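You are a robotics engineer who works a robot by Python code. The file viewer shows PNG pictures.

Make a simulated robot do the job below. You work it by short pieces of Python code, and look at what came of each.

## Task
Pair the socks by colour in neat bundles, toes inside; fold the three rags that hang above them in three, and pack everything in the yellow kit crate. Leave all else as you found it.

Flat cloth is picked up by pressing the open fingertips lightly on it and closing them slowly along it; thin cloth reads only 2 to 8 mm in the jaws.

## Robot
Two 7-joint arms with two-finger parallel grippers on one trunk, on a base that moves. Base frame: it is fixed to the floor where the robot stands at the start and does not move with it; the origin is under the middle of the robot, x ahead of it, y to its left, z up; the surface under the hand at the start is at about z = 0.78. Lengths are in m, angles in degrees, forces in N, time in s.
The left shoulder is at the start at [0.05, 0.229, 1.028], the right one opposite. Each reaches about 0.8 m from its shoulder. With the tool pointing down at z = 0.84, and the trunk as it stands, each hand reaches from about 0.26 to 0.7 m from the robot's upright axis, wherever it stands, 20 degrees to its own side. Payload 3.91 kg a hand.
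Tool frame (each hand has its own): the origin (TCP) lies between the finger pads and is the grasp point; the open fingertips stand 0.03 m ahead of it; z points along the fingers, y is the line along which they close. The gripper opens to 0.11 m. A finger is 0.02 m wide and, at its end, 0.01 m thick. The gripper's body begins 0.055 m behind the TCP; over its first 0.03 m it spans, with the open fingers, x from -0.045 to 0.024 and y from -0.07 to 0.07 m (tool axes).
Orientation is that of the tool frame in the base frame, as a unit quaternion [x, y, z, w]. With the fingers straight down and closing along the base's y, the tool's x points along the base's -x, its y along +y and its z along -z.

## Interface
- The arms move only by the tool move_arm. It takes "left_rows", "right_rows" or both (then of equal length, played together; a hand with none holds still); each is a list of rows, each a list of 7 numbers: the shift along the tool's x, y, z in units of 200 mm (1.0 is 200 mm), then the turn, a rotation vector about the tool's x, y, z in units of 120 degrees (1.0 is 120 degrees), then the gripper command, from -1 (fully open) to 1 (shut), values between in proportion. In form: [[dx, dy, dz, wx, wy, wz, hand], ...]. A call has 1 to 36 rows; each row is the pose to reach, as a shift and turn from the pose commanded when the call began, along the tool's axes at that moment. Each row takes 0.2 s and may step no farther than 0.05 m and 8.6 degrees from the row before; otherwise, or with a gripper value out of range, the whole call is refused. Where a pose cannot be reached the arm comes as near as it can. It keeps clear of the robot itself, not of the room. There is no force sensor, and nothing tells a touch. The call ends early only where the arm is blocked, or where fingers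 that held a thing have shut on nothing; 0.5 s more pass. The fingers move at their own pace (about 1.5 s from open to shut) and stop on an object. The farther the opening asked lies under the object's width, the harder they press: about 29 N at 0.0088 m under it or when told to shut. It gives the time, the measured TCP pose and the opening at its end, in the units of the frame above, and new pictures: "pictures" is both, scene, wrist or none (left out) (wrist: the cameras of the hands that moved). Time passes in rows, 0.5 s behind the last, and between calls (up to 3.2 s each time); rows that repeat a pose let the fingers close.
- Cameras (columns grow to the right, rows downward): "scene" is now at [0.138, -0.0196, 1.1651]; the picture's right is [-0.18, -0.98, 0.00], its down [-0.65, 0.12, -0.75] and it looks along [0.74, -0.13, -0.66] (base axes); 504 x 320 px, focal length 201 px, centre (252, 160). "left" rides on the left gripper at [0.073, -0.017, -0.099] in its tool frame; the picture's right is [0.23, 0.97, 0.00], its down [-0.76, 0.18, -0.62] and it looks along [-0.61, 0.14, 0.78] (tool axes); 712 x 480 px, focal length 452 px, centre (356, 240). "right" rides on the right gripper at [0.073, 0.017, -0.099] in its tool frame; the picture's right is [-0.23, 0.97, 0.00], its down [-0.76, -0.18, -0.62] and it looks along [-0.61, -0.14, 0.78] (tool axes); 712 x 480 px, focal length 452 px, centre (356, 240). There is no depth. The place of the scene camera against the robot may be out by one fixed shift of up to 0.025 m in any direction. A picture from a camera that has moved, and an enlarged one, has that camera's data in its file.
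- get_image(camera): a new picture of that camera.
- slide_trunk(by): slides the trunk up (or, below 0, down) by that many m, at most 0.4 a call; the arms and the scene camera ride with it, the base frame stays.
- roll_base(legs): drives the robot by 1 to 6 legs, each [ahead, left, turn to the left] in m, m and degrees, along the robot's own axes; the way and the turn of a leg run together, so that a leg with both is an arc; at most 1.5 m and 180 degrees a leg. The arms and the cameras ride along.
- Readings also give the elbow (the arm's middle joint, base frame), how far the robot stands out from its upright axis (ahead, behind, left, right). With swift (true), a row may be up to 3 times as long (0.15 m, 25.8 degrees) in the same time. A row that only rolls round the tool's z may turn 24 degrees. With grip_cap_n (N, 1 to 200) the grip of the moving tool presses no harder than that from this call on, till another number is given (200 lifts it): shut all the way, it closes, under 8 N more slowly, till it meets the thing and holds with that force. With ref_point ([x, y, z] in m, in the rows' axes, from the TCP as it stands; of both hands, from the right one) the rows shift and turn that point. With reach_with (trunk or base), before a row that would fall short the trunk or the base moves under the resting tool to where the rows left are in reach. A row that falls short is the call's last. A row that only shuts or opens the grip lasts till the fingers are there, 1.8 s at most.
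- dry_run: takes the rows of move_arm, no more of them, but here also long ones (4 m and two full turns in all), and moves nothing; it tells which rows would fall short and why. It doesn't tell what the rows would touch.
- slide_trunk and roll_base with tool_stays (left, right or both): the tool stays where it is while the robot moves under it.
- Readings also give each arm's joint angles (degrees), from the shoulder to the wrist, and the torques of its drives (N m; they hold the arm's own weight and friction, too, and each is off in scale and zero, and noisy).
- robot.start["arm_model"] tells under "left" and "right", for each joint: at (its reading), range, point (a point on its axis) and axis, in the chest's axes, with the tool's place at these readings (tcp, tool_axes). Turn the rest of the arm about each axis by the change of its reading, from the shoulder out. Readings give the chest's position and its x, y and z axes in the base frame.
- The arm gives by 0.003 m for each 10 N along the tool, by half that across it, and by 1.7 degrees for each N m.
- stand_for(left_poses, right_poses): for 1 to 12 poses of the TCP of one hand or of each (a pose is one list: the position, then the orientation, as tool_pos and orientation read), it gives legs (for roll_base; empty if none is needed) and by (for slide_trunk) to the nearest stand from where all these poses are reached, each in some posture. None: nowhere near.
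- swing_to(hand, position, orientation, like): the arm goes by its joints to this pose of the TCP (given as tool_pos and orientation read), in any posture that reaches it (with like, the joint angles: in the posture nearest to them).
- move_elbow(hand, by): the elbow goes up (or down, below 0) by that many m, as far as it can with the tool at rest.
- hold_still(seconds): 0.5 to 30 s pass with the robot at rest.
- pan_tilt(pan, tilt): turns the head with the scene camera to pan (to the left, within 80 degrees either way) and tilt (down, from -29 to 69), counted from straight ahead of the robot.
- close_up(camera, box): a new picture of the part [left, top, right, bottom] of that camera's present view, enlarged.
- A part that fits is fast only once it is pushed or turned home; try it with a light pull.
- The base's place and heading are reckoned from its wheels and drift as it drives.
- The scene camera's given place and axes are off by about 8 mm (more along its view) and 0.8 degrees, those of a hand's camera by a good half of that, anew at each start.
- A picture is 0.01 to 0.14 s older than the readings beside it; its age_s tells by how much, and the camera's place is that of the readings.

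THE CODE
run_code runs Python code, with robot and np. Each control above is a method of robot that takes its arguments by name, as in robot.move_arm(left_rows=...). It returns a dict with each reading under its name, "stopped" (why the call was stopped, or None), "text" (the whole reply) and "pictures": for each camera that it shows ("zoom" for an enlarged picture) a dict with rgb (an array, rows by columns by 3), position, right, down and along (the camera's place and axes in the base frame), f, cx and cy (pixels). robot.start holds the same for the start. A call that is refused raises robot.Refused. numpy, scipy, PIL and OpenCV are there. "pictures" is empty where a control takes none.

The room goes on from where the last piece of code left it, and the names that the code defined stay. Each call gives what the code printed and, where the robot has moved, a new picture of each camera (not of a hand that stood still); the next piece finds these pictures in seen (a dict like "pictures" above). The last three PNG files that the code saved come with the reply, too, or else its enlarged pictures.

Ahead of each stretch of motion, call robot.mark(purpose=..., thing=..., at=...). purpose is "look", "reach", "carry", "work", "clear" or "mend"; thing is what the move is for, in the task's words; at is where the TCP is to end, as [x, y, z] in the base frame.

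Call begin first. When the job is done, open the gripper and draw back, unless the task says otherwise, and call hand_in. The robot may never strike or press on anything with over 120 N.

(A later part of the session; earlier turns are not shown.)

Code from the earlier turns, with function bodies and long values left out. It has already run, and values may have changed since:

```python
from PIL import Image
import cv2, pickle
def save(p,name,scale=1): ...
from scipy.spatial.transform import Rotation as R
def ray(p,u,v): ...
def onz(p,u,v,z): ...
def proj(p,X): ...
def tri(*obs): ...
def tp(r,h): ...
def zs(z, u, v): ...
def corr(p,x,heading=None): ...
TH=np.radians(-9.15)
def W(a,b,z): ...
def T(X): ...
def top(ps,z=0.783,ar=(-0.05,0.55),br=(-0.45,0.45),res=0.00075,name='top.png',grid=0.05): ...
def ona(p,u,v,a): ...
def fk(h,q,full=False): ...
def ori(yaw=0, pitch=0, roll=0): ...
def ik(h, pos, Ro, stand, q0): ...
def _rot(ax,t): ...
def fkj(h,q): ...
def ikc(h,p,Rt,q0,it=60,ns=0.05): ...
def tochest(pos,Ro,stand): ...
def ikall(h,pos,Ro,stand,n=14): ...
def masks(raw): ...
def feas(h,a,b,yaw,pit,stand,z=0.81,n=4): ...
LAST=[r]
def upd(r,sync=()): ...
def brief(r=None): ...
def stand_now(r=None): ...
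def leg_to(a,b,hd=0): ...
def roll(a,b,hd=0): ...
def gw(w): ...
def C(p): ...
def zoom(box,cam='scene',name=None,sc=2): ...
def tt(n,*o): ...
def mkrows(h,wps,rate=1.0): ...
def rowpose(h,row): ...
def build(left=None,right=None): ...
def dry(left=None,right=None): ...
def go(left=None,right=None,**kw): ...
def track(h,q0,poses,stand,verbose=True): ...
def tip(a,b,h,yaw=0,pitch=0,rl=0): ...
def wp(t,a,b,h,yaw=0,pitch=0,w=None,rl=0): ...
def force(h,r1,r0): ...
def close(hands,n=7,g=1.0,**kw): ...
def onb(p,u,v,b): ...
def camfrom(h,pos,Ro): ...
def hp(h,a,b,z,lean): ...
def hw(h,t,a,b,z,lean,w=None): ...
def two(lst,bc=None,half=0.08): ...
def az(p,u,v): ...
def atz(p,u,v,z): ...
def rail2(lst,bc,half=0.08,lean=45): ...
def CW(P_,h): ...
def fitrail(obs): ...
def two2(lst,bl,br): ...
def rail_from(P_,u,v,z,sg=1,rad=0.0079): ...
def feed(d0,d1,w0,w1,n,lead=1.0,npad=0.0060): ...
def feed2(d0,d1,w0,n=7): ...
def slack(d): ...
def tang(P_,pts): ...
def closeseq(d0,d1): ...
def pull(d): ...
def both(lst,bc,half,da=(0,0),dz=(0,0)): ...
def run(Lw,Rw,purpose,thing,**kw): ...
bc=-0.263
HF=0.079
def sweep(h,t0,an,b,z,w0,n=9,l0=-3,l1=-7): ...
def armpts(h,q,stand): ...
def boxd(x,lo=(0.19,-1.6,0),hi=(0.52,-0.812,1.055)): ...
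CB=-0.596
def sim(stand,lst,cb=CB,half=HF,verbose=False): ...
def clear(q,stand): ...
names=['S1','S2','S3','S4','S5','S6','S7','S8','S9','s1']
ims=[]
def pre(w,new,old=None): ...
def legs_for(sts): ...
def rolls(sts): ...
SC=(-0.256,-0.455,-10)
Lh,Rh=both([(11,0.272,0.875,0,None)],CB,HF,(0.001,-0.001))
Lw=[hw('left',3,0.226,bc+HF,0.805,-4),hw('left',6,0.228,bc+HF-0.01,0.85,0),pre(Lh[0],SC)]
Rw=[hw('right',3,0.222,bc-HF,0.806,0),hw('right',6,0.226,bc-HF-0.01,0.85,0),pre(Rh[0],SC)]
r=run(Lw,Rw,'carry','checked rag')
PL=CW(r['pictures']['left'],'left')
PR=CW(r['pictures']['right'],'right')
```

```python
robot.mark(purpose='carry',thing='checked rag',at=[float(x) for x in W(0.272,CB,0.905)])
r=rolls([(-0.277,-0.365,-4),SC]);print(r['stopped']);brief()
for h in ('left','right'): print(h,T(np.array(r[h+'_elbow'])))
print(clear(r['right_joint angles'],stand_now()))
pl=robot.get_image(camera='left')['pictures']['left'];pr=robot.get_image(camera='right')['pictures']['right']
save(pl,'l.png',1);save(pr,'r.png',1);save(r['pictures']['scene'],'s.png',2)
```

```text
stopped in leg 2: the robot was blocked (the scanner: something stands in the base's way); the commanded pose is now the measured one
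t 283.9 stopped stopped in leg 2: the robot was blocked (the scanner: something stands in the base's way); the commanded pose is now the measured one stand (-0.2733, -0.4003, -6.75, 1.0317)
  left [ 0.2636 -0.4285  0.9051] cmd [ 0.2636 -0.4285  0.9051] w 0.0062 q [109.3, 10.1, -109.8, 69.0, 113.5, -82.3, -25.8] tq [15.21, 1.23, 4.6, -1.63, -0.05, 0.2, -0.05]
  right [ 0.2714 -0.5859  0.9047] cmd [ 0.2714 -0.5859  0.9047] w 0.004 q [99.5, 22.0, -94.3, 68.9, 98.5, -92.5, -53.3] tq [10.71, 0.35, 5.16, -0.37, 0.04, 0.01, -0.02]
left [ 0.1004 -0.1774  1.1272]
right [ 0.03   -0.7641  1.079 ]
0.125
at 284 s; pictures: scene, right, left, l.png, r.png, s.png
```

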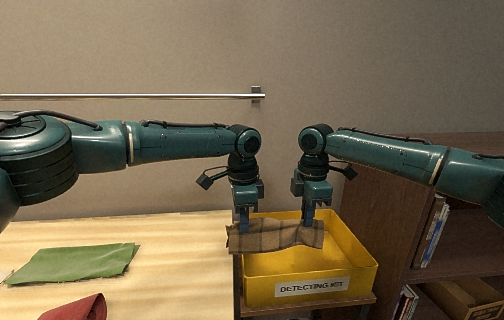

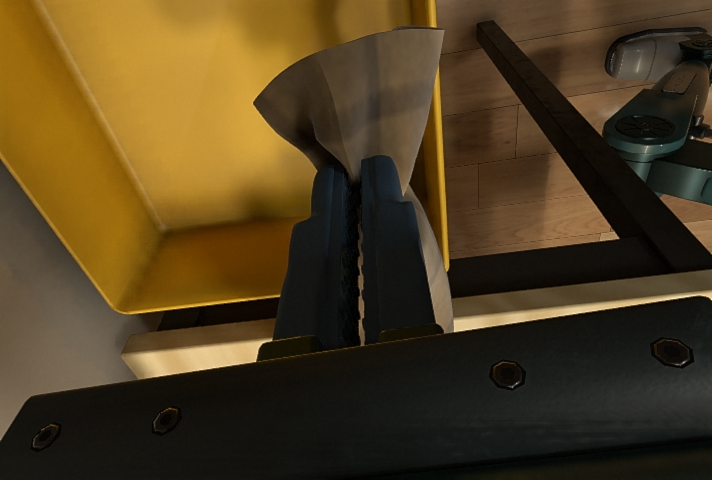

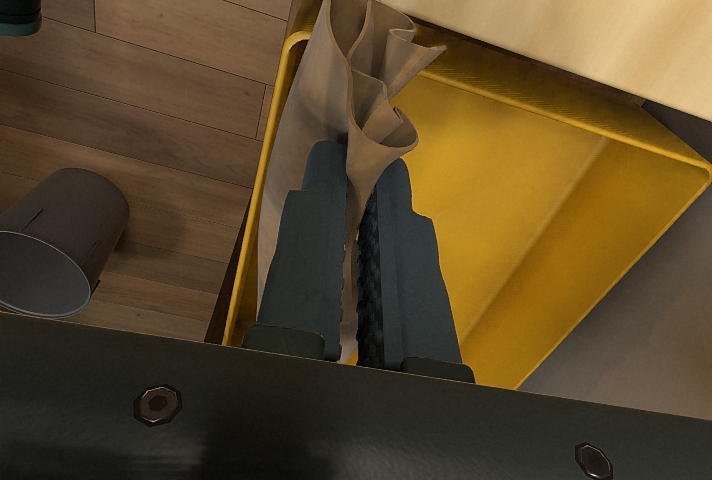

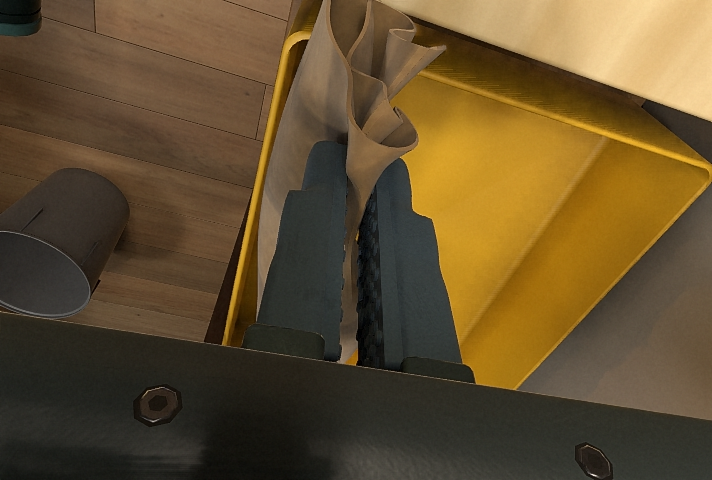

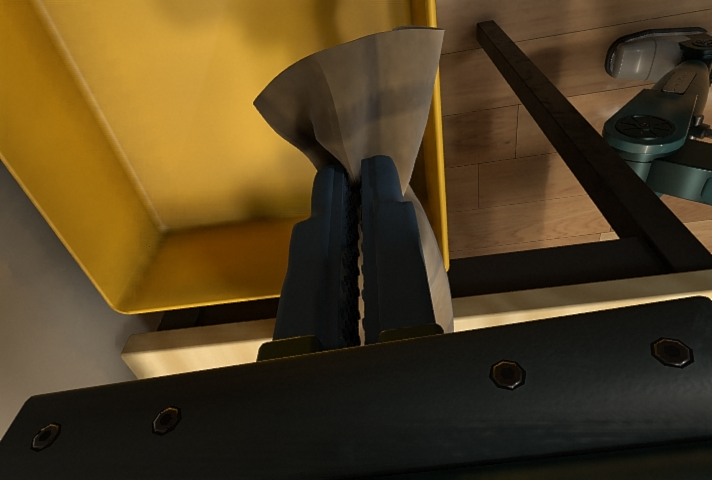

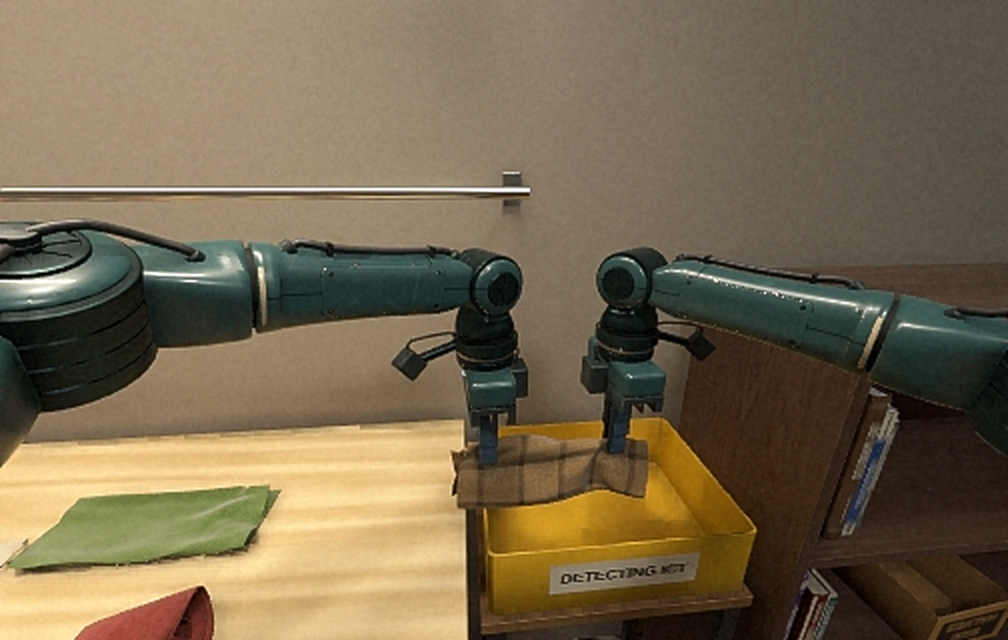

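```python
PL=CW(pl,'left');PR=CW(pr,'right');sc_=C(r['pictures']['scene'])
print('leg foot',[np.round(T(onz(PR,u,v,0)),3) for u,v in ((477,24),(494,21),(477,36))],'robot toe',T(onz(PR,606,62,0.03)))
for b_ in (-0.80,-0.815,-0.83): print('shelf front',b_,[np.round(onb(sc_,u/2,v/2,b_),3) for u,v in ((862,378),(826,500),(785,612))])
print('crate in scene',[np.round(T(onz(sc_,u/2,v/2,0.765)),3) for u,v in ((665,420),(755,530),(491,555))])
tt('far-left rim',(PL,711,170),(PR,119,312))
tt('far-left floor',(PL,607,137),(PR,163,231))
tt('table corner',(PR,121,353),(sc_,464/2,420/2))
print('rim L',[np.round(T(onz(PL,u,v,0.757)),3) for u,v in ((288,38),(255,190),(224,343),(711,170),(518,389))])
print('rim R',[np.round(T(onz(PR,u,v,0.757)),3) for u,v in ((436,5),(449,255),(119,312),(0,160))])
lst=[(0.26,0.86,0),(0.26,0.72,0),(0.32,0.66,0),(0.337,0.66,0)]
for st in [stand_now()[:3]+(1.03,),(-0.275,-0.47,-7,1.03),(-0.272,-0.485,-7,1.03),(-0.265,-0.50,-7,1.03),(-0.265,-0.50,-9,1.03),(-0.275,-0.47,-8,0.97)]:
    print(st,sim(st,lst))
```

```text
leg foot [array([ 0.054, -0.391,  0.   ]), array([ 0.019, -0.391,  0.   ]), array([ 0.054, -0.367,  0.   ])] robot toe [-0.2059 -0.2789  0.03  ]
shelf front -0.8 [array([ 0.193, -0.8  ,  1.013]), array([ 0.187, -0.8  ,  0.863]), array([ 0.189, -0.8  ,  0.678])]
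shelf front -0.815 [array([ 0.206, -0.815,  1.006]), array([ 0.199, -0.815,  0.85 ]), array([ 0.201, -0.815,  0.658])]
shelf front -0.83 [array([ 0.218, -0.83 ,  0.998]), array([ 0.212, -0.83 ,  0.837]), array([ 0.214, -0.83 ,  0.638])]
crate in scene [array([ 0.491, -0.774,  0.765]), array([ 0.239, -0.775,  0.765]), array([ 0.234, -0.427,  0.765])]
far-left rim [ 0.4846 -0.4327  0.7593] [0.0016, 0.0016]
far-left floor [ 0.4647 -0.4532  0.6866] [0.0013, 0.0013]
table corner [ 0.5016 -0.3952  0.775 ] [0.0056, 0.0056]
rim L [array([ 0.23 , -0.432,  0.757]), array([ 0.228, -0.524,  0.757]), array([ 0.226, -0.677,  0.757]), array([ 0.485, -0.433,  0.757]), array([ 0.488, -0.667,  0.757])]
rim R [array([ 0.229, -0.608,  0.757]), array([ 0.23 , -0.445,  0.757]), array([ 0.489, -0.429,  0.757]), array([ 0.494, -0.567,  0.757])]
(-0.2733, -0.4003, -6.75, 1.03) {'left': [np.float64(0.0), np.float64(0.0), np.float64(20.8), np.float64(32.6), ('elb', 8)], 'right': [np.float64(0.0), np.float64(0.0), np.float64(0.0), np.float64(0.1), ('elb', 20)], 'clear': [0.081, 0.079, 0.098, 0.12]}
(-0.275, -0.47, -7, 1.03) {'left': [np.float64(0.0), np.float64(0.0), np.float64(0.0), np.float64(23.2), ('elb', 4)], 'right': [np.float64(0.0), np.float64(0.0), np.float64(0.0), np.float64(0.2), ('elb', 16)], 'clear': [0.065, 0.061, 0.08, 0.106]}
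(-0.272, -0.485, -7, 1.03) {'left': [np.float64(0.0), np.float64(0.0), np.float64(0.0), np.float64(0.1), ('elb', 20)], 'right': [np.float64(0.0), np.float64(0.0), np.float64(0.0), np.float64(0.1), ('elb', 20)], 'clear': [0.06, 0.056, 0.073, 0.095]}
(-0.265, -0.5, -7, 1.03) {'left': [np.float64(0.0), np.float64(0.0), np.float64(0.0), np.float64(0.0), ('elb', 34)], 'right': [np.float64(0.0), np.float64(0.0), np.float64(0.0), np.float64(0.0), ('elb', 27)], 'clear': [0.054, 0.049, 0.062, 0.078]}
(-0.265, -0.5, -9, 1.03) {'left': [np.float64(0.0), np.float64(0.0), np.float64(0.0), np.float64(0.0), ('elb', 40)], 'right': [np.float64(0.0), np.float64(0.0), np.float64(0.0), np.float64(0.2), ('elb', 15)], 'clear': [0.058, 0.053, 0.071, 0.098]}
(-0.275, -0.47, -8, 0.97) {'left': [np.float64(0.0), np.float64(0.0), np.float64(0.0), np.float64(0.0), ('elb', 29)], 'right': [np.float64(0.0), np.float64(0.0), np.float64(0.0), np.float64(0.0), ('elb', 28)], 'clear': [0.067, 0.062, 0.072, 0.088]}
at 284 s; pictures: none, as the robot has not moved
```

```python
SC=(-0.277,-0.477,-8)
robot.mark(purpose='carry',thing='checked rag',at=[float(x) for x in W(0.265,CB,0.85)])
r=rolls([SC]);print(r['stopped'])
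assert r['stopped'] is None
r=robot.slide_trunk(by=-0.055);upd(r,('left','right'));brief()
for h in ('left','right'): print(h,T(np.array(r[h+'_elbow'])))
print(clear(r['right_joint angles'],stand_now()))
pl=robot.get_image(camera='left')['pictures']['left'];pr=robot.get_image(camera='right')['pictures']['right']
PL=CW(pl,'left');PR=CW(pr,'right')
save(robot.get_image(camera='scene')['pictures']['scene'],'s.png',2)
```

```text
None
t 286.8 stopped None stand (-0.2742, -0.4769, -7.95, 0.9765)
  left [ 0.2591 -0.5196  0.8509] cmd [ 0.2591 -0.5196  0.8509] w 0.0062 q [109.4, 10.0, -109.9, 69.0, 113.6, -82.3, -25.8] tq [14.88, 1.12, 4.55, -1.61, -0.12, 0.29, -0.04]
  right [ 0.2629 -0.6772  0.8502] cmd [ 0.2629 -0.6772  0.8502] w 0.004 q [99.6, 22.0, -94.4, 68.9, 98.6, -92.4, -53.3] tq [10.32, 0.53, 5.38, -0.75, -0.03, 0.06, -0.07]
left [ 0.1016 -0.2651  1.073 ]
right [ 0.0173 -0.8501  1.024 ]
0.06
at 287 s; pictures: scene, right, left, s.png
```

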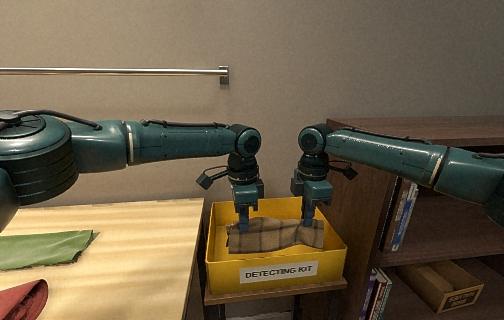

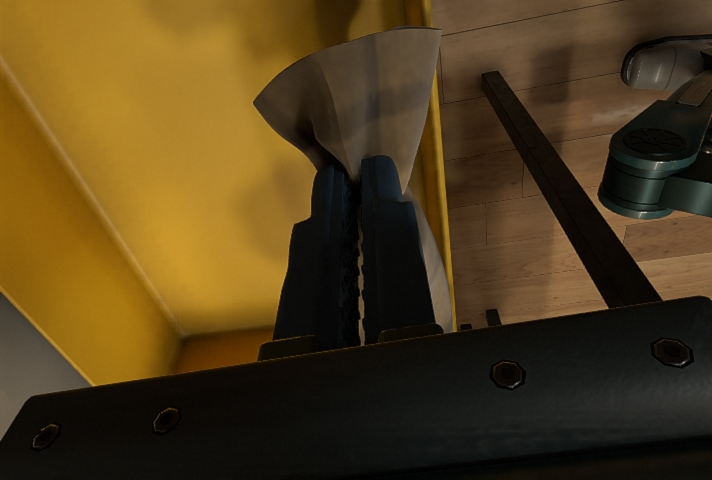

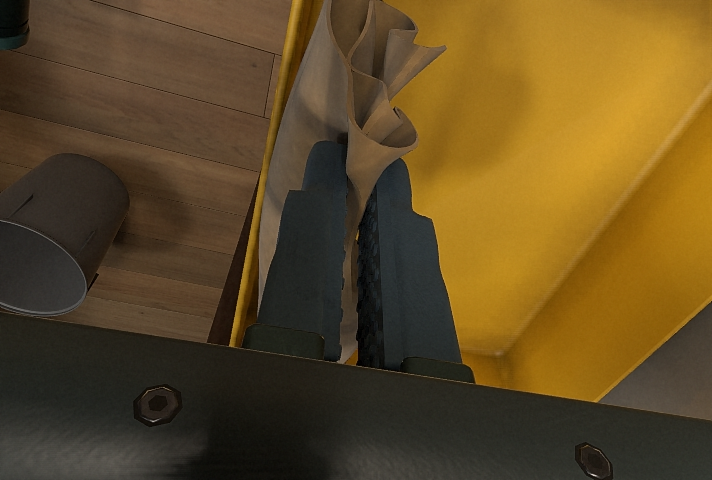

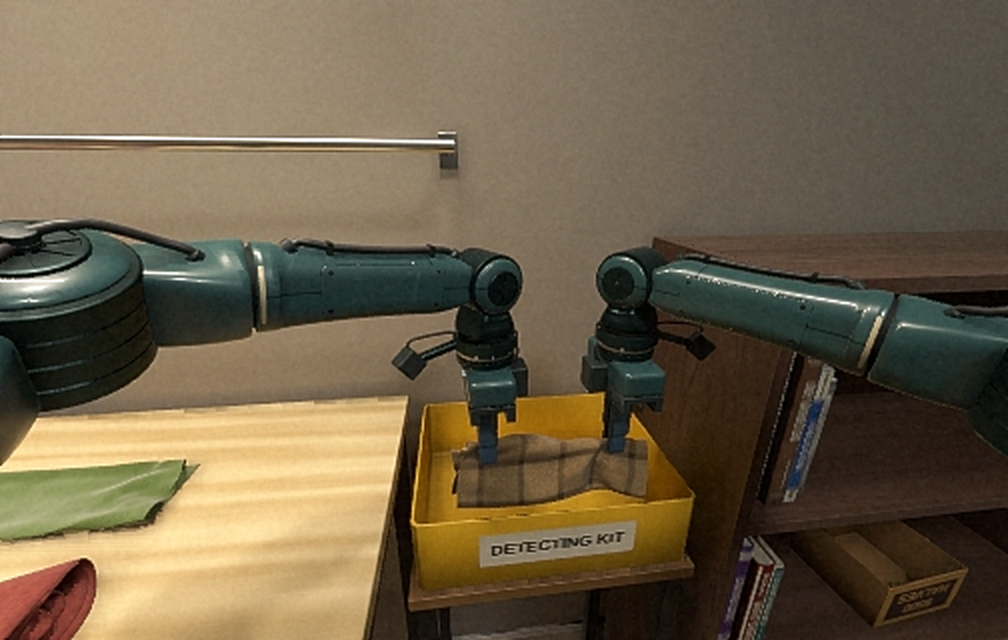

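```python
sc_=C(robot.get_image(camera='scene')['pictures']['scene'])
print('rim L',[np.round(T(onz(PL,u,v,0.757)),3) for u,v in ((293,2),(262,170),(231,345),(711,298),(600,402))])
print('rim R',[np.round(T(onz(PR,u,v,0.757)),3) for u,v in ((430,5),(455,328),(0,293),(92,385))])
for a_ in (0.47,0.48,0.485):
    print(a_,'R',np.round(ona(PR,183,337,a_),3),np.round(ona(PR,2,62,a_),3),'L',np.round(ona(PL,503,355,a_),3),np.round(ona(PL,710,88,a_),3))
tt('far-left floor',(PR,183,337),(sc_,430/2,452/2))
print('scene rim',[np.round(T(onz(sc_,u/2,v/2,0.765)),3) for u,v in ((425,404),(412,525),(694,495))])
print('scene bottom',[np.round(ona(sc_,u/2,v/2,0.24),3) for u,v in ((423,590),(684,561),(415,527),(692,497))])
tt('rag near corner R',(PR,441,29),(sc_,647/2,497/2))
tt('rag far corner L',(PL,445,46),(sc_,452/2,452/2))
```

```text
rim L [array([ 0.228, -0.494,  0.757]), array([ 0.227, -0.566,  0.757]), array([ 0.226, -0.696,  0.757]), array([ 0.487, -0.582,  0.757]), array([ 0.488, -0.692,  0.757])]
rim R [array([ 0.229, -0.71 ,  0.757]), array([ 0.231, -0.522,  0.757]), array([ 0.492, -0.605,  0.757]), array([ 0.49 , -0.51 ,  0.757])]
0.47 R [ 0.47  -0.458  0.675] [ 0.47  -0.709  0.673] L [ 0.47 -0.76  0.67] [ 0.47  -0.493  0.672]
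0.48 R [ 0.48  -0.444  0.662] [ 0.48  -0.707  0.66 ] L [ 0.48  -0.773  0.659] [ 0.48  -0.495  0.661]
0.485 R [ 0.485 -0.438  0.656] [ 0.485 -0.706  0.654] L [ 0.485 -0.78   0.653] [ 0.485 -0.496  0.655]
far-left floor [ 0.4953 -0.4273  0.6544] [0.0074, 0.0074]
scene rim [array([ 0.498, -0.423,  0.765]), array([ 0.234, -0.425,  0.765]), array([ 0.24 , -0.779,  0.765])]
scene bottom [array([ 0.24 , -0.43 ,  0.649]), array([ 0.24 , -0.785,  0.649]), array([ 0.24 , -0.427,  0.755]), array([ 0.24 , -0.777,  0.762])]
rag near corner R [ 0.2285 -0.7079  0.7807] [0.0006, 0.0006]
rag far corner L [ 0.2654 -0.4755  0.8396] [0.0008, 0.0008]
at 288 s; pictures: none, as the robot has not moved
```

```python
CB=-0.600
R0=LAST[0]
Lw,Rw=both([(3,0.284,0.80,0,None),(7,0.286,0.728,0,None),(9,0.300,0.700,0,None),(11,0.314,0.681,0,None),(13,0.320,0.667,0,None)],CB,HF,(0.001,-0.001))
r=run(Lw,Rw,'carry','checked rag')
print(clear(r['right_joint angles'],stand_now()),force('left',r,R0),force('right',r,R0))
PL=CW(r['pictures']['left'],'left');PR=CW(r['pictures']['right'],'right')
```

```text
13 rows every row is in reach
t 290.5 stopped None stand (-0.2741, -0.4768, -7.95, 0.9764)
  left [ 0.3207 -0.5207  0.6963] cmd [ 0.321 -0.521  0.697] w 0.0062 q [88.9, 0.3, -112.8, 42.0, 106.7, -74.0, -42.5] tq [17.38, 0.92, 2.86, -0.93, -0.19, 0.26, -0.01]
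  right [ 0.3195 -0.6788  0.6965] cmd [ 0.319 -0.679  0.697] w 0.004 q [83.2, 9.1, -96.3, 41.5, 91.0, -80.0, -65.3] tq [11.54, 0.52, 4.09, 0.36, -0.07, 0.03, 0.08]
0.068 [ 0.0844 -0.5377 -2.9753] [ 0.2466  0.17   -1.3073]
at 291 s; pictures: scene, right, left
```

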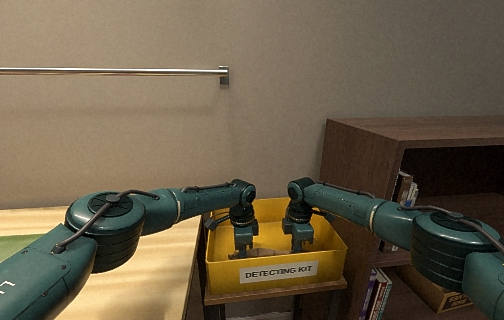

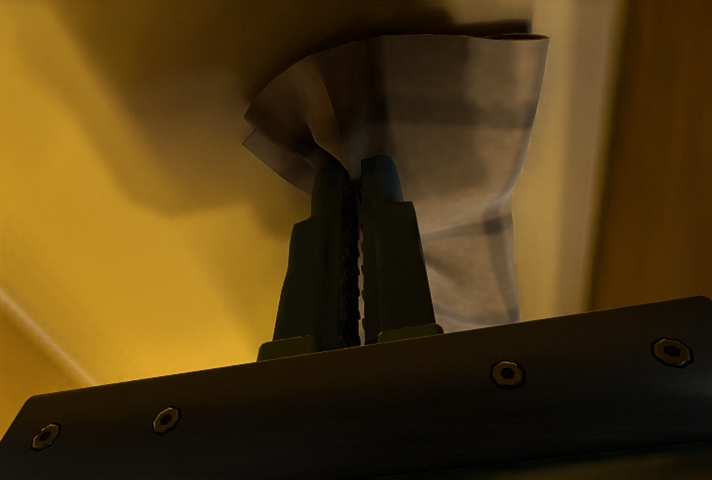

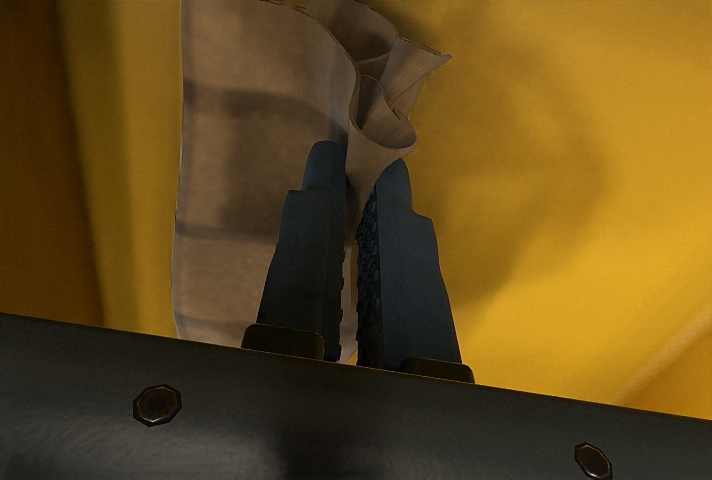

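```python
print([np.round(T(onz(PR,u,v,0.661)),3) for u,v in ((549,37),(513,200),(520,318),(243,143))],[np.round(T(onz(PL,u,v,0.661)),3) for u,v in ((183,2),(173,280))])
R0=LAST[0]
Lw,Rw=both([(3,0.323,0.657,0,None)],CB,HF,(0.002,-0.002))
r=run(Lw,Rw,'carry','checked rag')
print(force('left',r,R0),force('right',r,R0))
```

```text
[array([ 0.259, -0.709,  0.661]), array([ 0.27 , -0.656,  0.661]), array([ 0.268, -0.593,  0.661]), array([ 0.353, -0.698,  0.661])] [array([ 0.27 , -0.488,  0.661]), array([ 0.265, -0.584,  0.661])]
3 rows every row is in reach
t 291.6 stopped None stand (-0.2741, -0.477, -7.95, 0.9765)
  left [ 0.3238 -0.5224  0.6891] cmd [ 0.325 -0.521  0.687] w 0.0062 q [87.5, -0.9, -112.5, 39.0, 106.4, -73.8, -44.0] tq [15.0, 0.89, 2.13, -1.45, -0.28, 0.18, -0.13]
  right [ 0.3213 -0.6792  0.6883] cmd [ 0.321 -0.679  0.687] w 0.004 q [82.2, 8.1, -96.1, 39.3, 90.7, -79.3, -66.4] tq [10.2, 0.48, 2.74, 0.63, 0.05, 0.04, 0.1]
[-0.104  -0.5022  4.0877] [ 0.2381 -0.2418  2.7504]
at 292 s; pictures: scene, right, left
```

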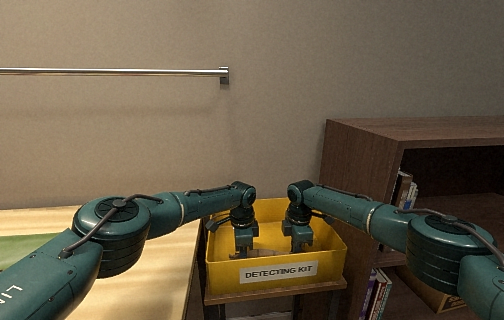

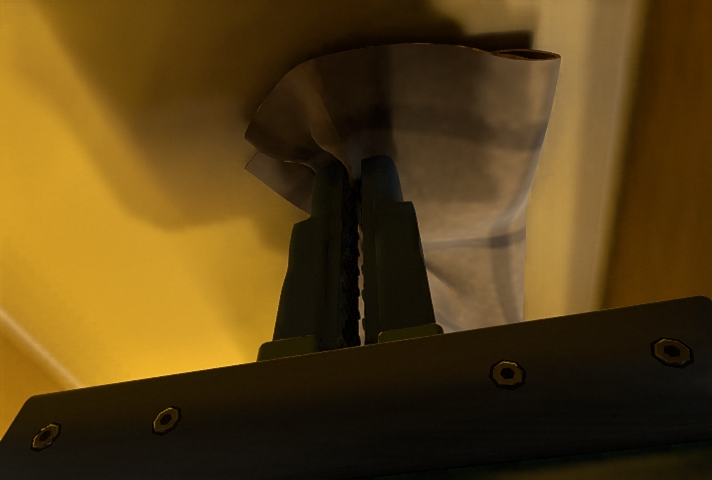

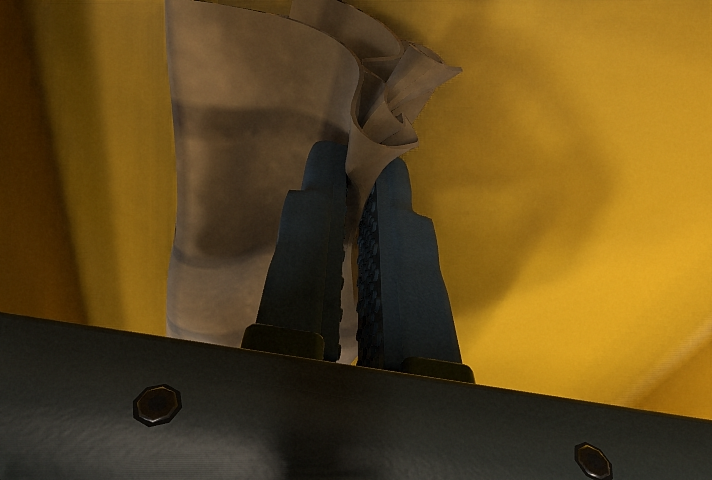

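```python
Lw,_=both([(1,0.326,0.658,0,0.012),(6,0.337,0.658,0,0.050),(8,0.337,0.675,0,0.055),(11,0.325,0.735,3,0.055)],CB,HF)
_,Rw=both([(1,0.322,0.6575,0,0.010),(6,0.331,0.6575,0,0.041),(8,0.331,0.675,0,0.045),(11,0.325,0.735,3,0.055)],CB,HF)
r=run(Lw,Rw,'clear','checked rag')
print(clear(r['right_joint angles'],stand_now()))
PL=CW(r['pictures']['left'],'left');PR=CW(r['pictures']['right'],'right')
```

```text
11 rows every row is in reach
t 294.4 stopped None stand (-0.2741, -0.4768, -7.95, 0.9763)
  left [ 0.3233 -0.5209  0.7645] cmd [ 0.3234 -0.521   0.765 ] w 0.0545 q [97.2, 3.2, -112.3, 49.5, 107.9, -76.5, -38.9] tq [16.38, 1.11, 3.87, -1.38, -0.09, 0.23, -0.11]
  right [ 0.3235 -0.6788  0.7651] cmd [ 0.3234 -0.679   0.765 ] w 0.0553 q [90.4, 12.4, -96.3, 48.7, 93.1, -82.9, -61.9] tq [11.3, 0.92, 4.71, 0.34, 0.08, -0.02, 0.06]
0.061
at 294 s; pictures: scene, right, left
```

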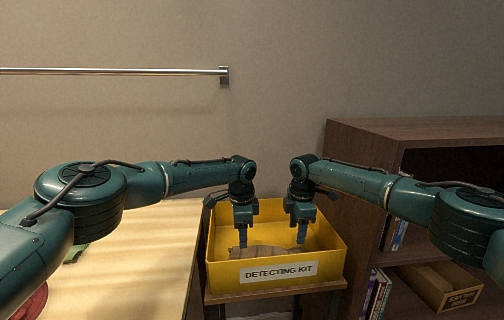

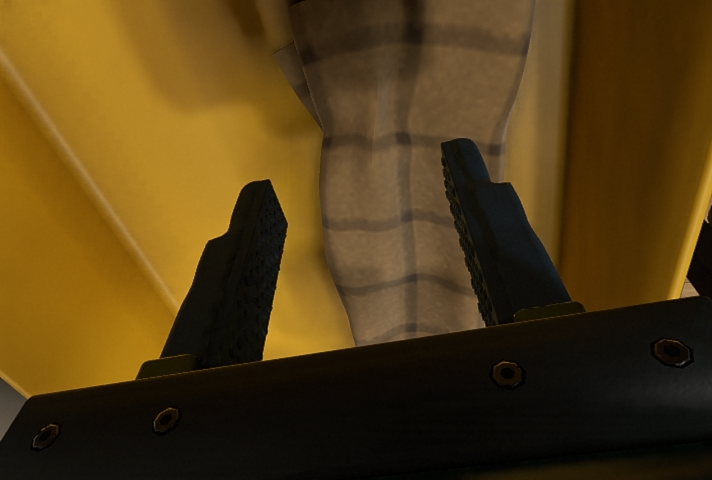

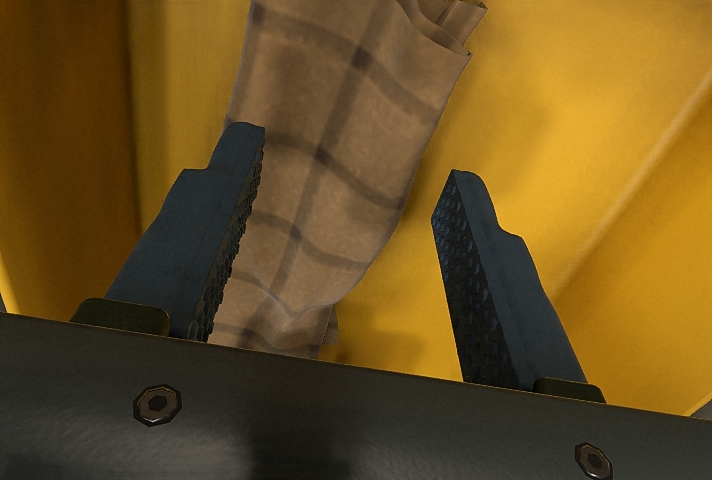

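```python
a1=top([PR],z=0.665,ar=(0.22,0.42),br=(-0.75,-0.45),res=0.0004,name='t1.png',grid=0.02)
a2=top([PL],z=0.665,ar=(0.22,0.42),br=(-0.75,-0.45),res=0.0004,name='t2.png',grid=0.02)
zs_=zoom([215,225,325,275],name='z.png',sc=2)
```

```text
at 294 s; pictures: t1.png, t2.png, z.png
```

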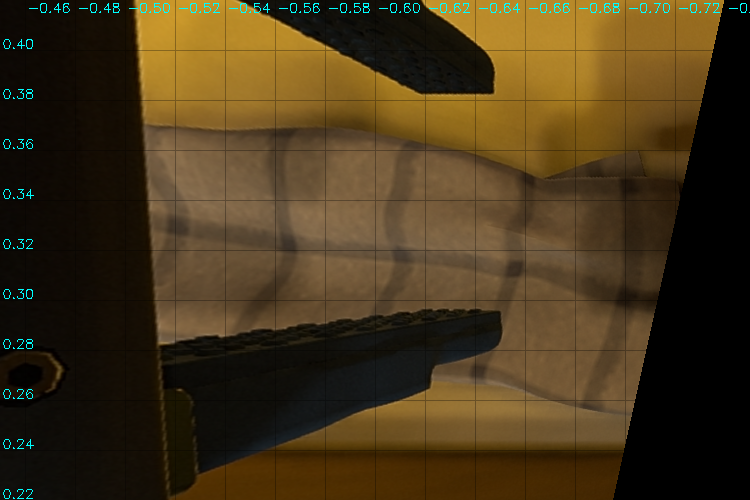

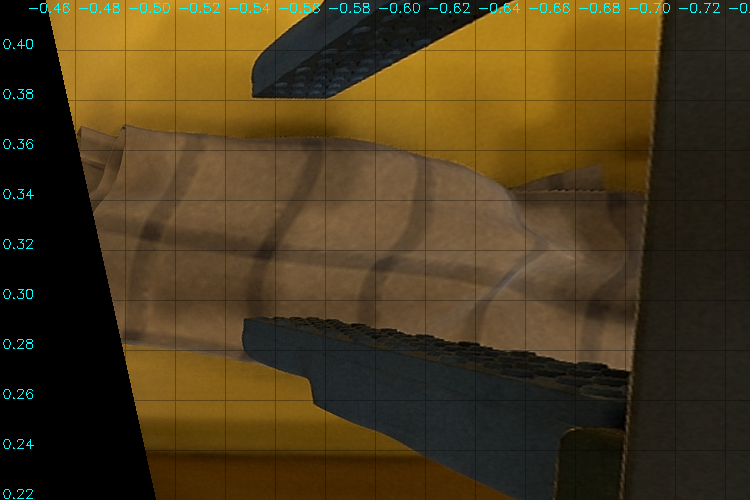

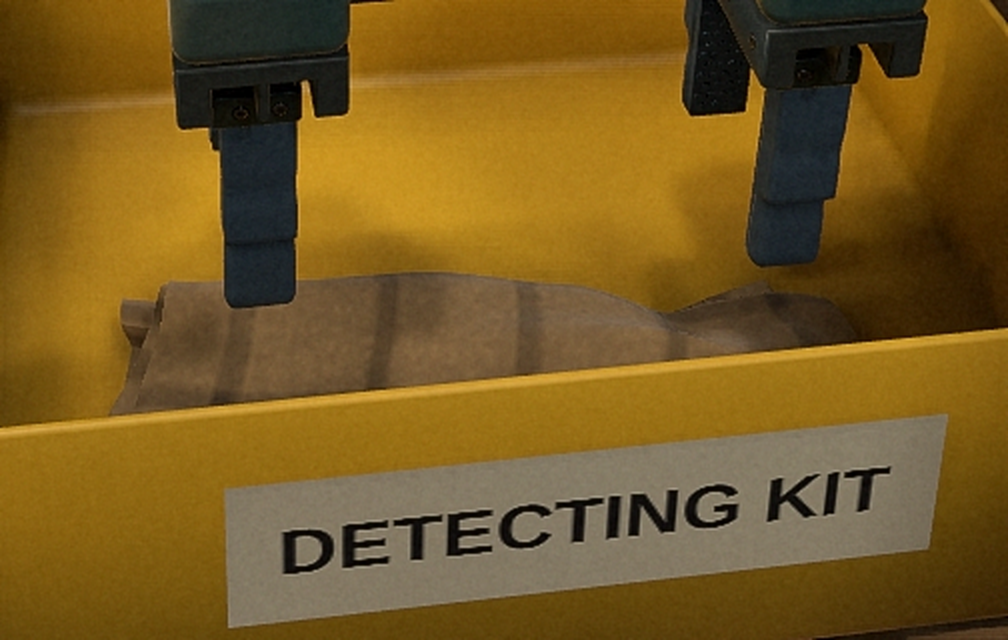

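```python
zb=zoom([340,0,520,120],'left','zb.png',1);za=zoom([250,0,550,200],'right','za.png',1);zb2=zoom([190,200,430,360],'left','zb2.png',1)
```

```text
at 294 s; pictures: zb.png, za.png, zb2.png
```

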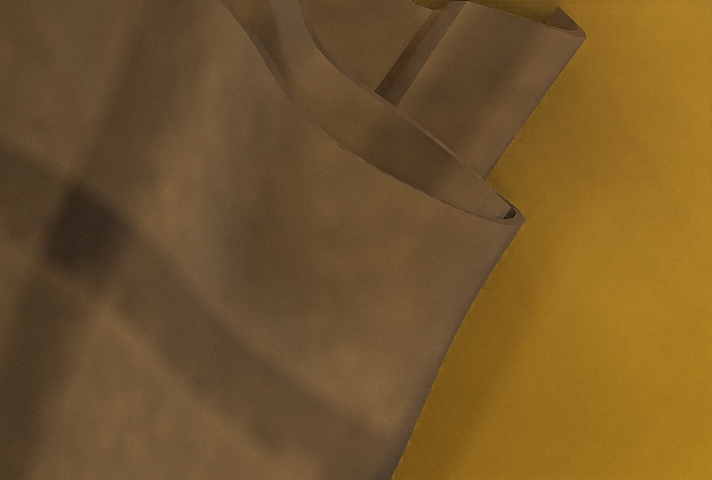

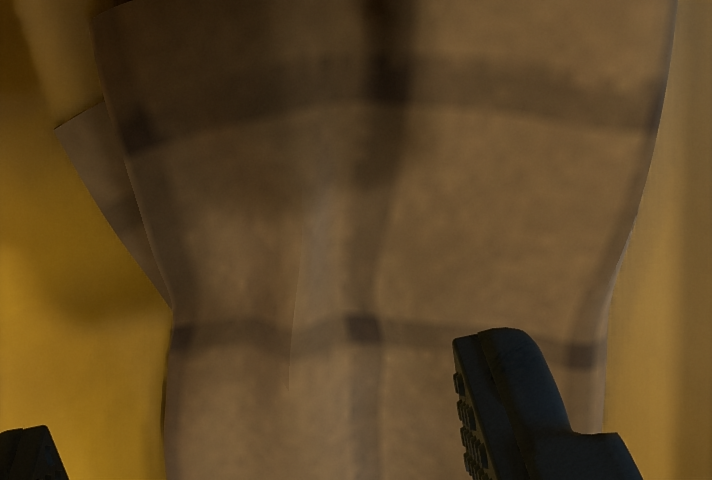

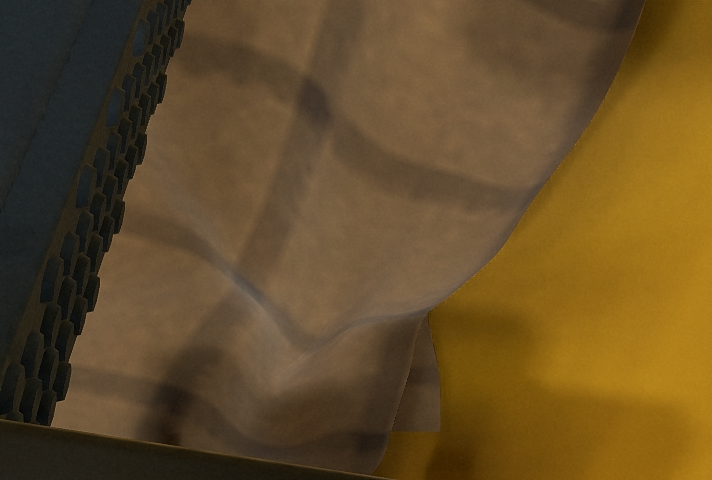

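```python
Lw,_=both([(4,0.320,0.675,0,0.052),(6,0.320,0.659,0,0.052),(7,0.320,0.659,0,0.055),(11,0.321,0.659,0,0.080),(13,0.321,0.678,0,0.080),(17,0.305,0.79,3,0.06)],CB,HF)
_,Rw=both([(4,0.311,0.675,-2,0.048),(6,0.311,0.6588,0,0.048),(7,0.312,0.6588,0,0.051),(11,0.318,0.6588,0,0.074),(13,0.318,0.678,0,0.074),(17,0.305,0.79,3,0.06)],CB,HF)
r=run(Lw,Rw,'work','checked rag')
PL=CW(r['pictures']['left'],'left');PR=CW(r['pictures']['right'],'right')
a1=top([PR],z=0.665,ar=(0.22,0.42),br=(-0.75,-0.45),res=0.0004,name='t1.png',grid=0.02)
a2=top([PL],z=0.665,ar=(0.22,0.42),br=(-0.75,-0.45),res=0.0004,name='t2.png',grid=0.02)
zs_=zoom([215,225,325,275],name='z.png',sc=2)
```

```text
17 rows every row is in reach
t 298.2 stopped None stand (-0.2741, -0.4768, -7.95, 0.9764)
  left [ 0.3037 -0.5212  0.8195] cmd [ 0.3034 -0.521   0.82  ] w 0.0598 q [104.1, 6.0, -111.2, 57.2, 110.4, -80.0, -34.9] tq [16.23, 1.47, 4.59, -1.46, 0.0, 0.16, -0.07]
  right [ 0.303  -0.6796  0.8197] cmd [ 0.3034 -0.679   0.82  ] w 0.0603 q [96.2, 17.0, -95.5, 58.2, 95.3, -87.5, -57.1] tq [11.25, 0.64, 5.0, -0.03, -0.07, 0.12, 0.06]
at 298 s; pictures: scene, right, left, t1.png, t2.png, z.png
```

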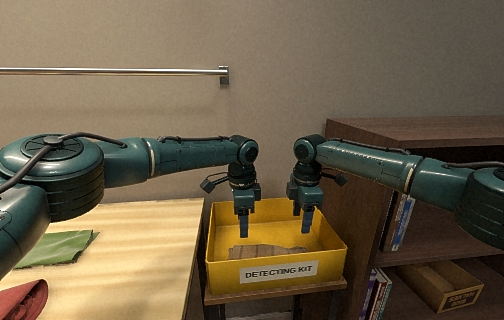

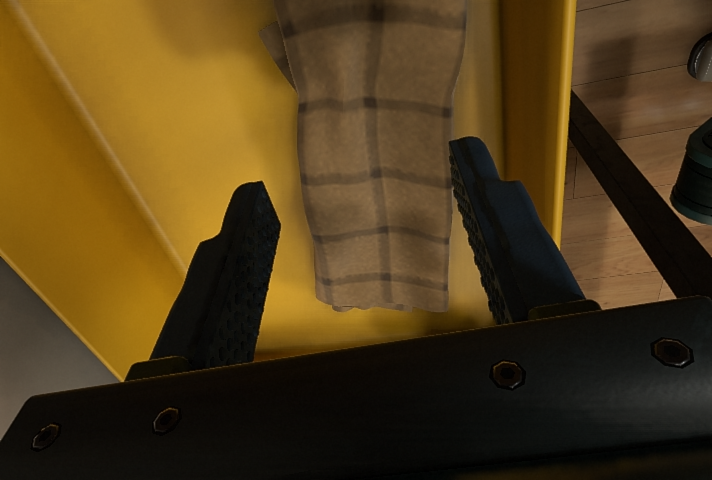

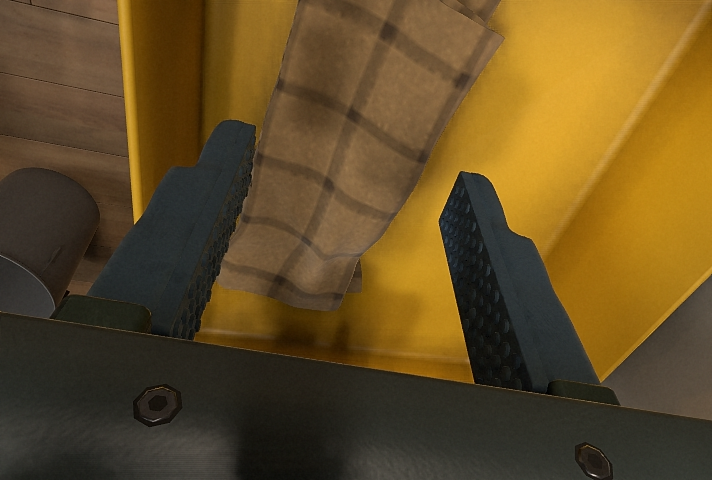

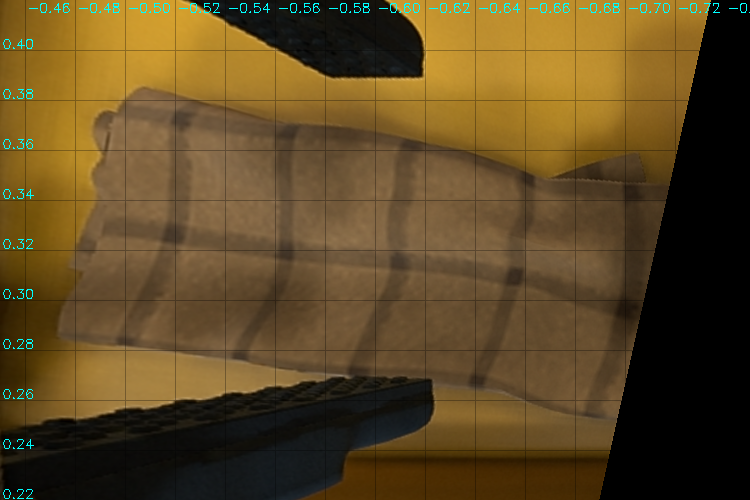

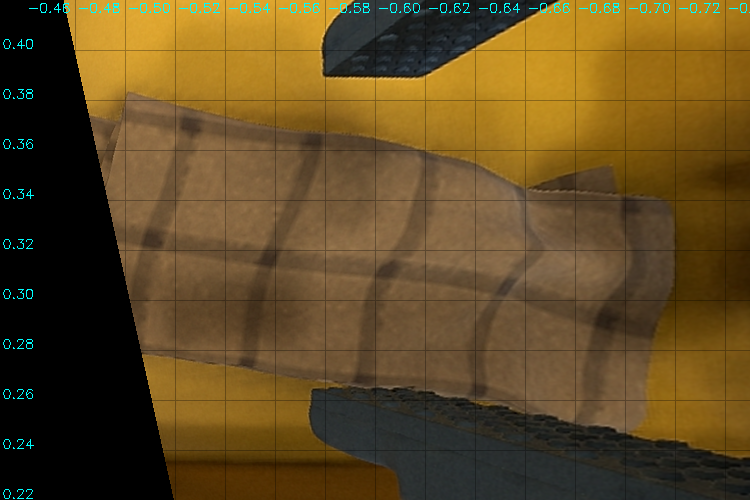

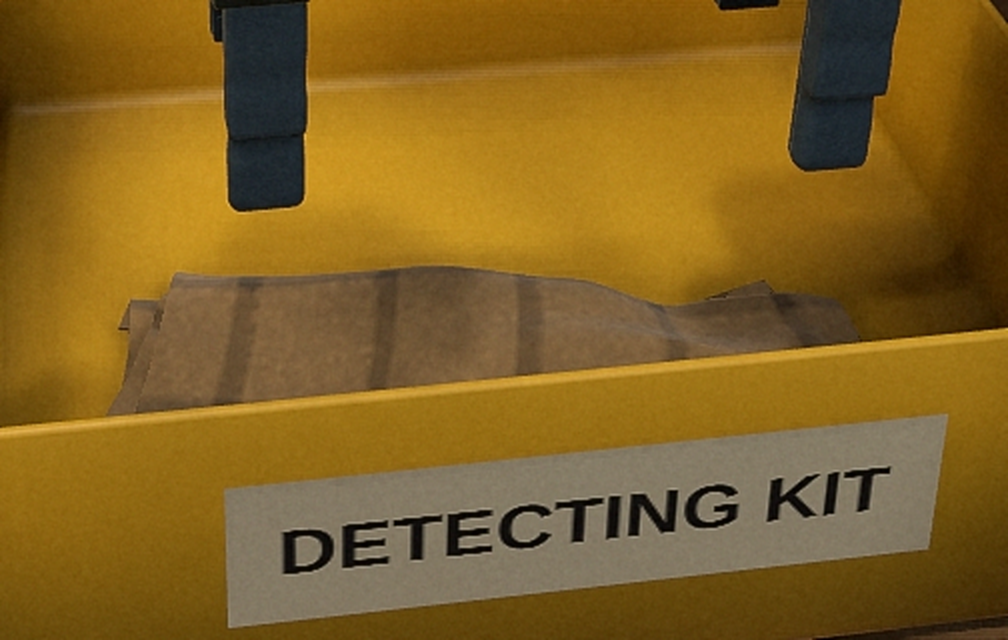

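```python
SG=(-0.284,-0.005,0)
Lh,Rh=both([(5,0.325,0.875,0,0.05)],-0.005,0.082)
Lw=[pre(Lh[0],SG)];Rw=[pre(Rh[0],SG)]
print(T(Lw[0][1]),T(Rw[0][1]))
d=dry(Lw,Rw);assert 'every row' in d['text']
robot.mark(purpose='reach',thing='green rag',at=[float(x) for x in Lh[0][1]])
r=go(Lw,Rw,pictures='none')
r=rolls([(-0.287,-0.40,-3),SG]);print(r['stopped']);brief()
pl=robot.get_image(camera='left')['pictures']['left'];pr=robot.get_image(camera='right')['pictures']['right']
PL=CW(pl,'left');PR=CW(pr,'right')
a1=top([PR],z=0.784,ar=(0.22,0.42),br=(-0.16,0.16),res=0.0004,name='t1.png',grid=0.02)
a2=top([PL],z=0.784,ar=(0.22,0.42),br=(-0.16,0.16),res=0.0004,name='t2.png',grid=0.02)
zs_=zoom([170,190,340,290],name='z.png',sc=2)
```

```text
[ 0.3404 -0.4798  0.905 ] [ 0.3177 -0.6422  0.905 ]
5 rows every row is in reach
None
t 304.7 stopped None stand (-0.2867, -0.0041, 0.15, 0.9764)
  left [0.3229 0.0798 0.9047] cmd [0.3229 0.0798 0.9047] w 0.0498 q [107.0, 3.9, -105.6, 38.0, 111.9, -94.9, -57.3] tq [16.9, 0.81, 2.92, -1.74, -0.07, 0.17, -0.05]
  right [ 0.3229 -0.0836  0.9045] cmd [ 0.3229 -0.0836  0.9045] w 0.0503 q [102.4, 3.6, -91.4, 37.4, 97.9, -99.4, -55.9] tq [11.18, 1.58, 3.73, -0.16, 0.07, 0.05, 0.04]
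at 305 s; pictures: scene, right, left, t1.png, t2.png, z.png
```

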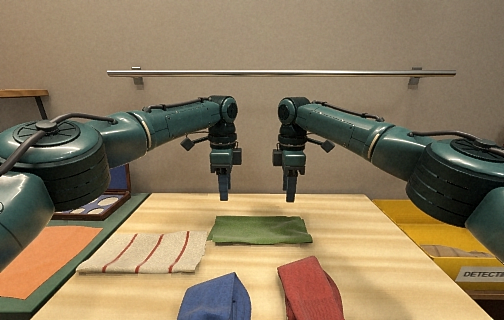

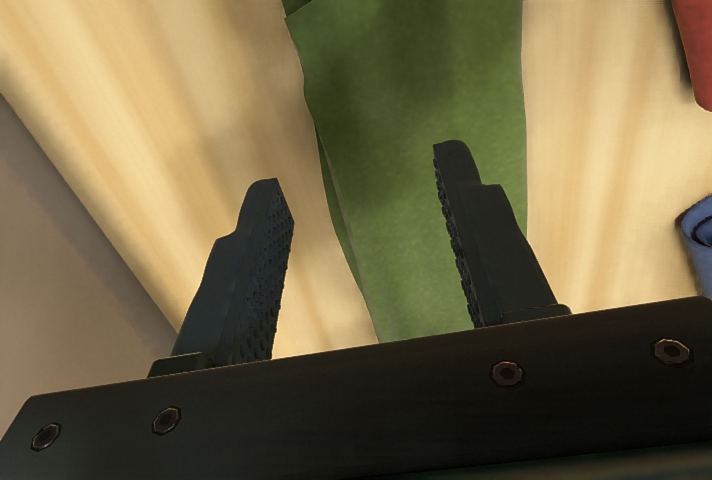

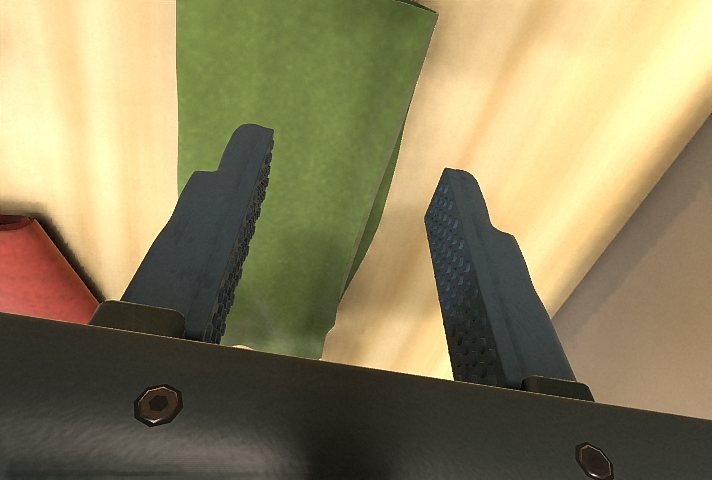

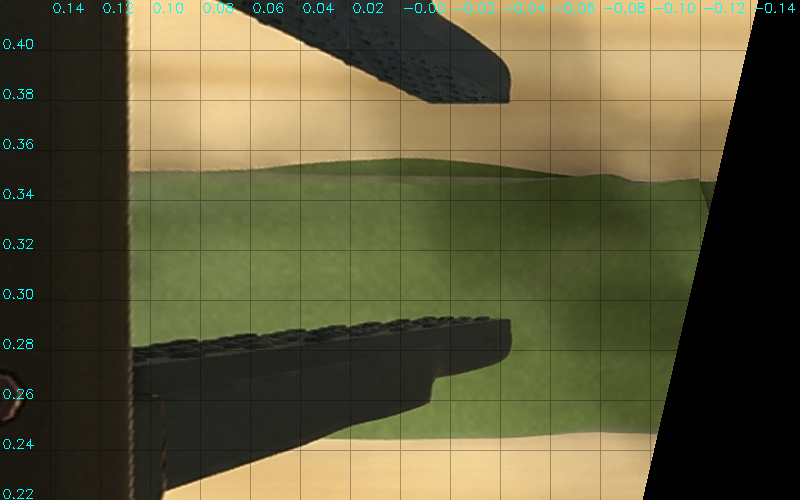

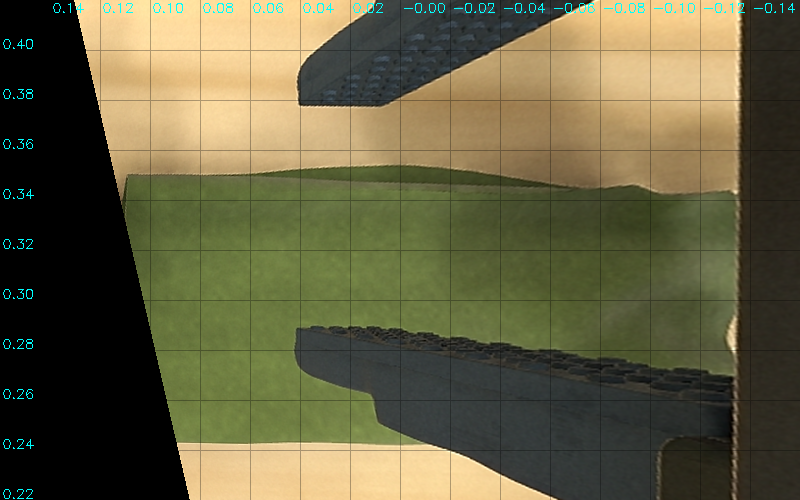

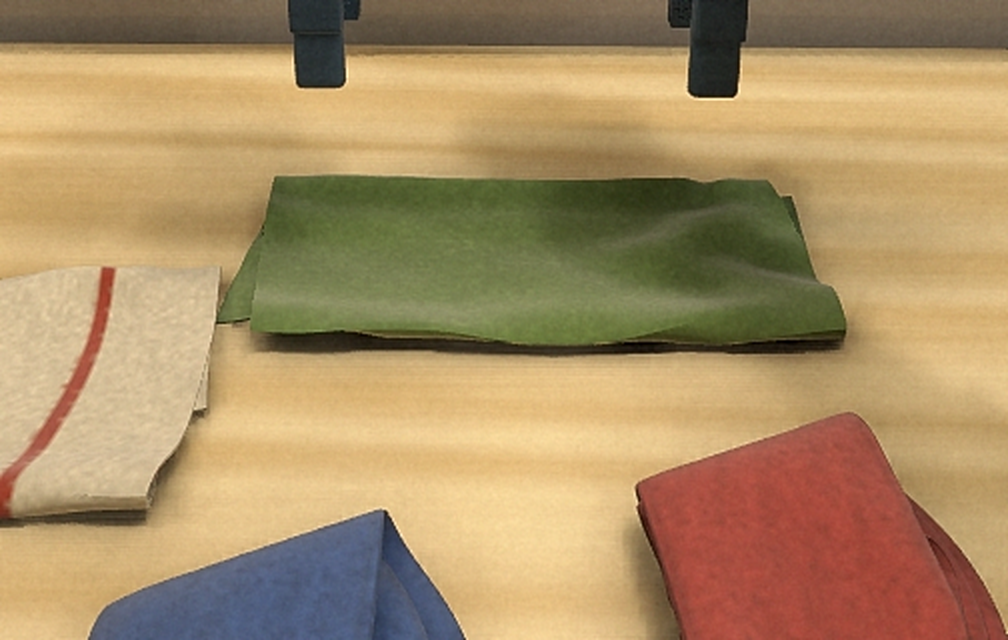

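```python
R0=LAST[0]
gb=-0.008;HG=0.069
Lw,Rw=both([(5,0.338,0.80,-3,0.036),(8,0.338,0.7780,-3,0.036)],gb,HG,(0.0,0.0),(-0.0005,0.0005))
r=run(Lw,Rw,'reach','green rag')
print(force('left',r,R0),force('right',r,R0))
zb=zoom([280,40,550,280],'left','zb.png',1);za=zoom([180,40,450,280],'right','za.png',1)
```

```text
8 rows every row is in reach
t 306.7 stopped None stand (-0.2867, -0.0039, 0.15, 0.9765)
  left [0.3392 0.0616 0.8081] cmd [0.3396 0.061  0.8075] w 0.0357 q [94.8, -5.4, -105.0, 21.2, 107.4, -91.4, -64.1] tq [16.94, 0.92, 1.74, -0.72, -0.04, 0.17, -0.03]
  right [ 0.3391 -0.0771  0.8111] cmd [ 0.3396 -0.077   0.8085] w 0.0363 q [92.6, -4.1, -91.5, 22.1, 93.8, -94.4, -63.9] tq [10.15, -0.45, 1.85, 0.02, 0.03, -0.06, -0.08]
[ 0.1585 -0.0137  0.4833] [ 0.7927 -0.5167  2.2147]
at 307 s; pictures: scene, right, left, zb.png, za.png
```

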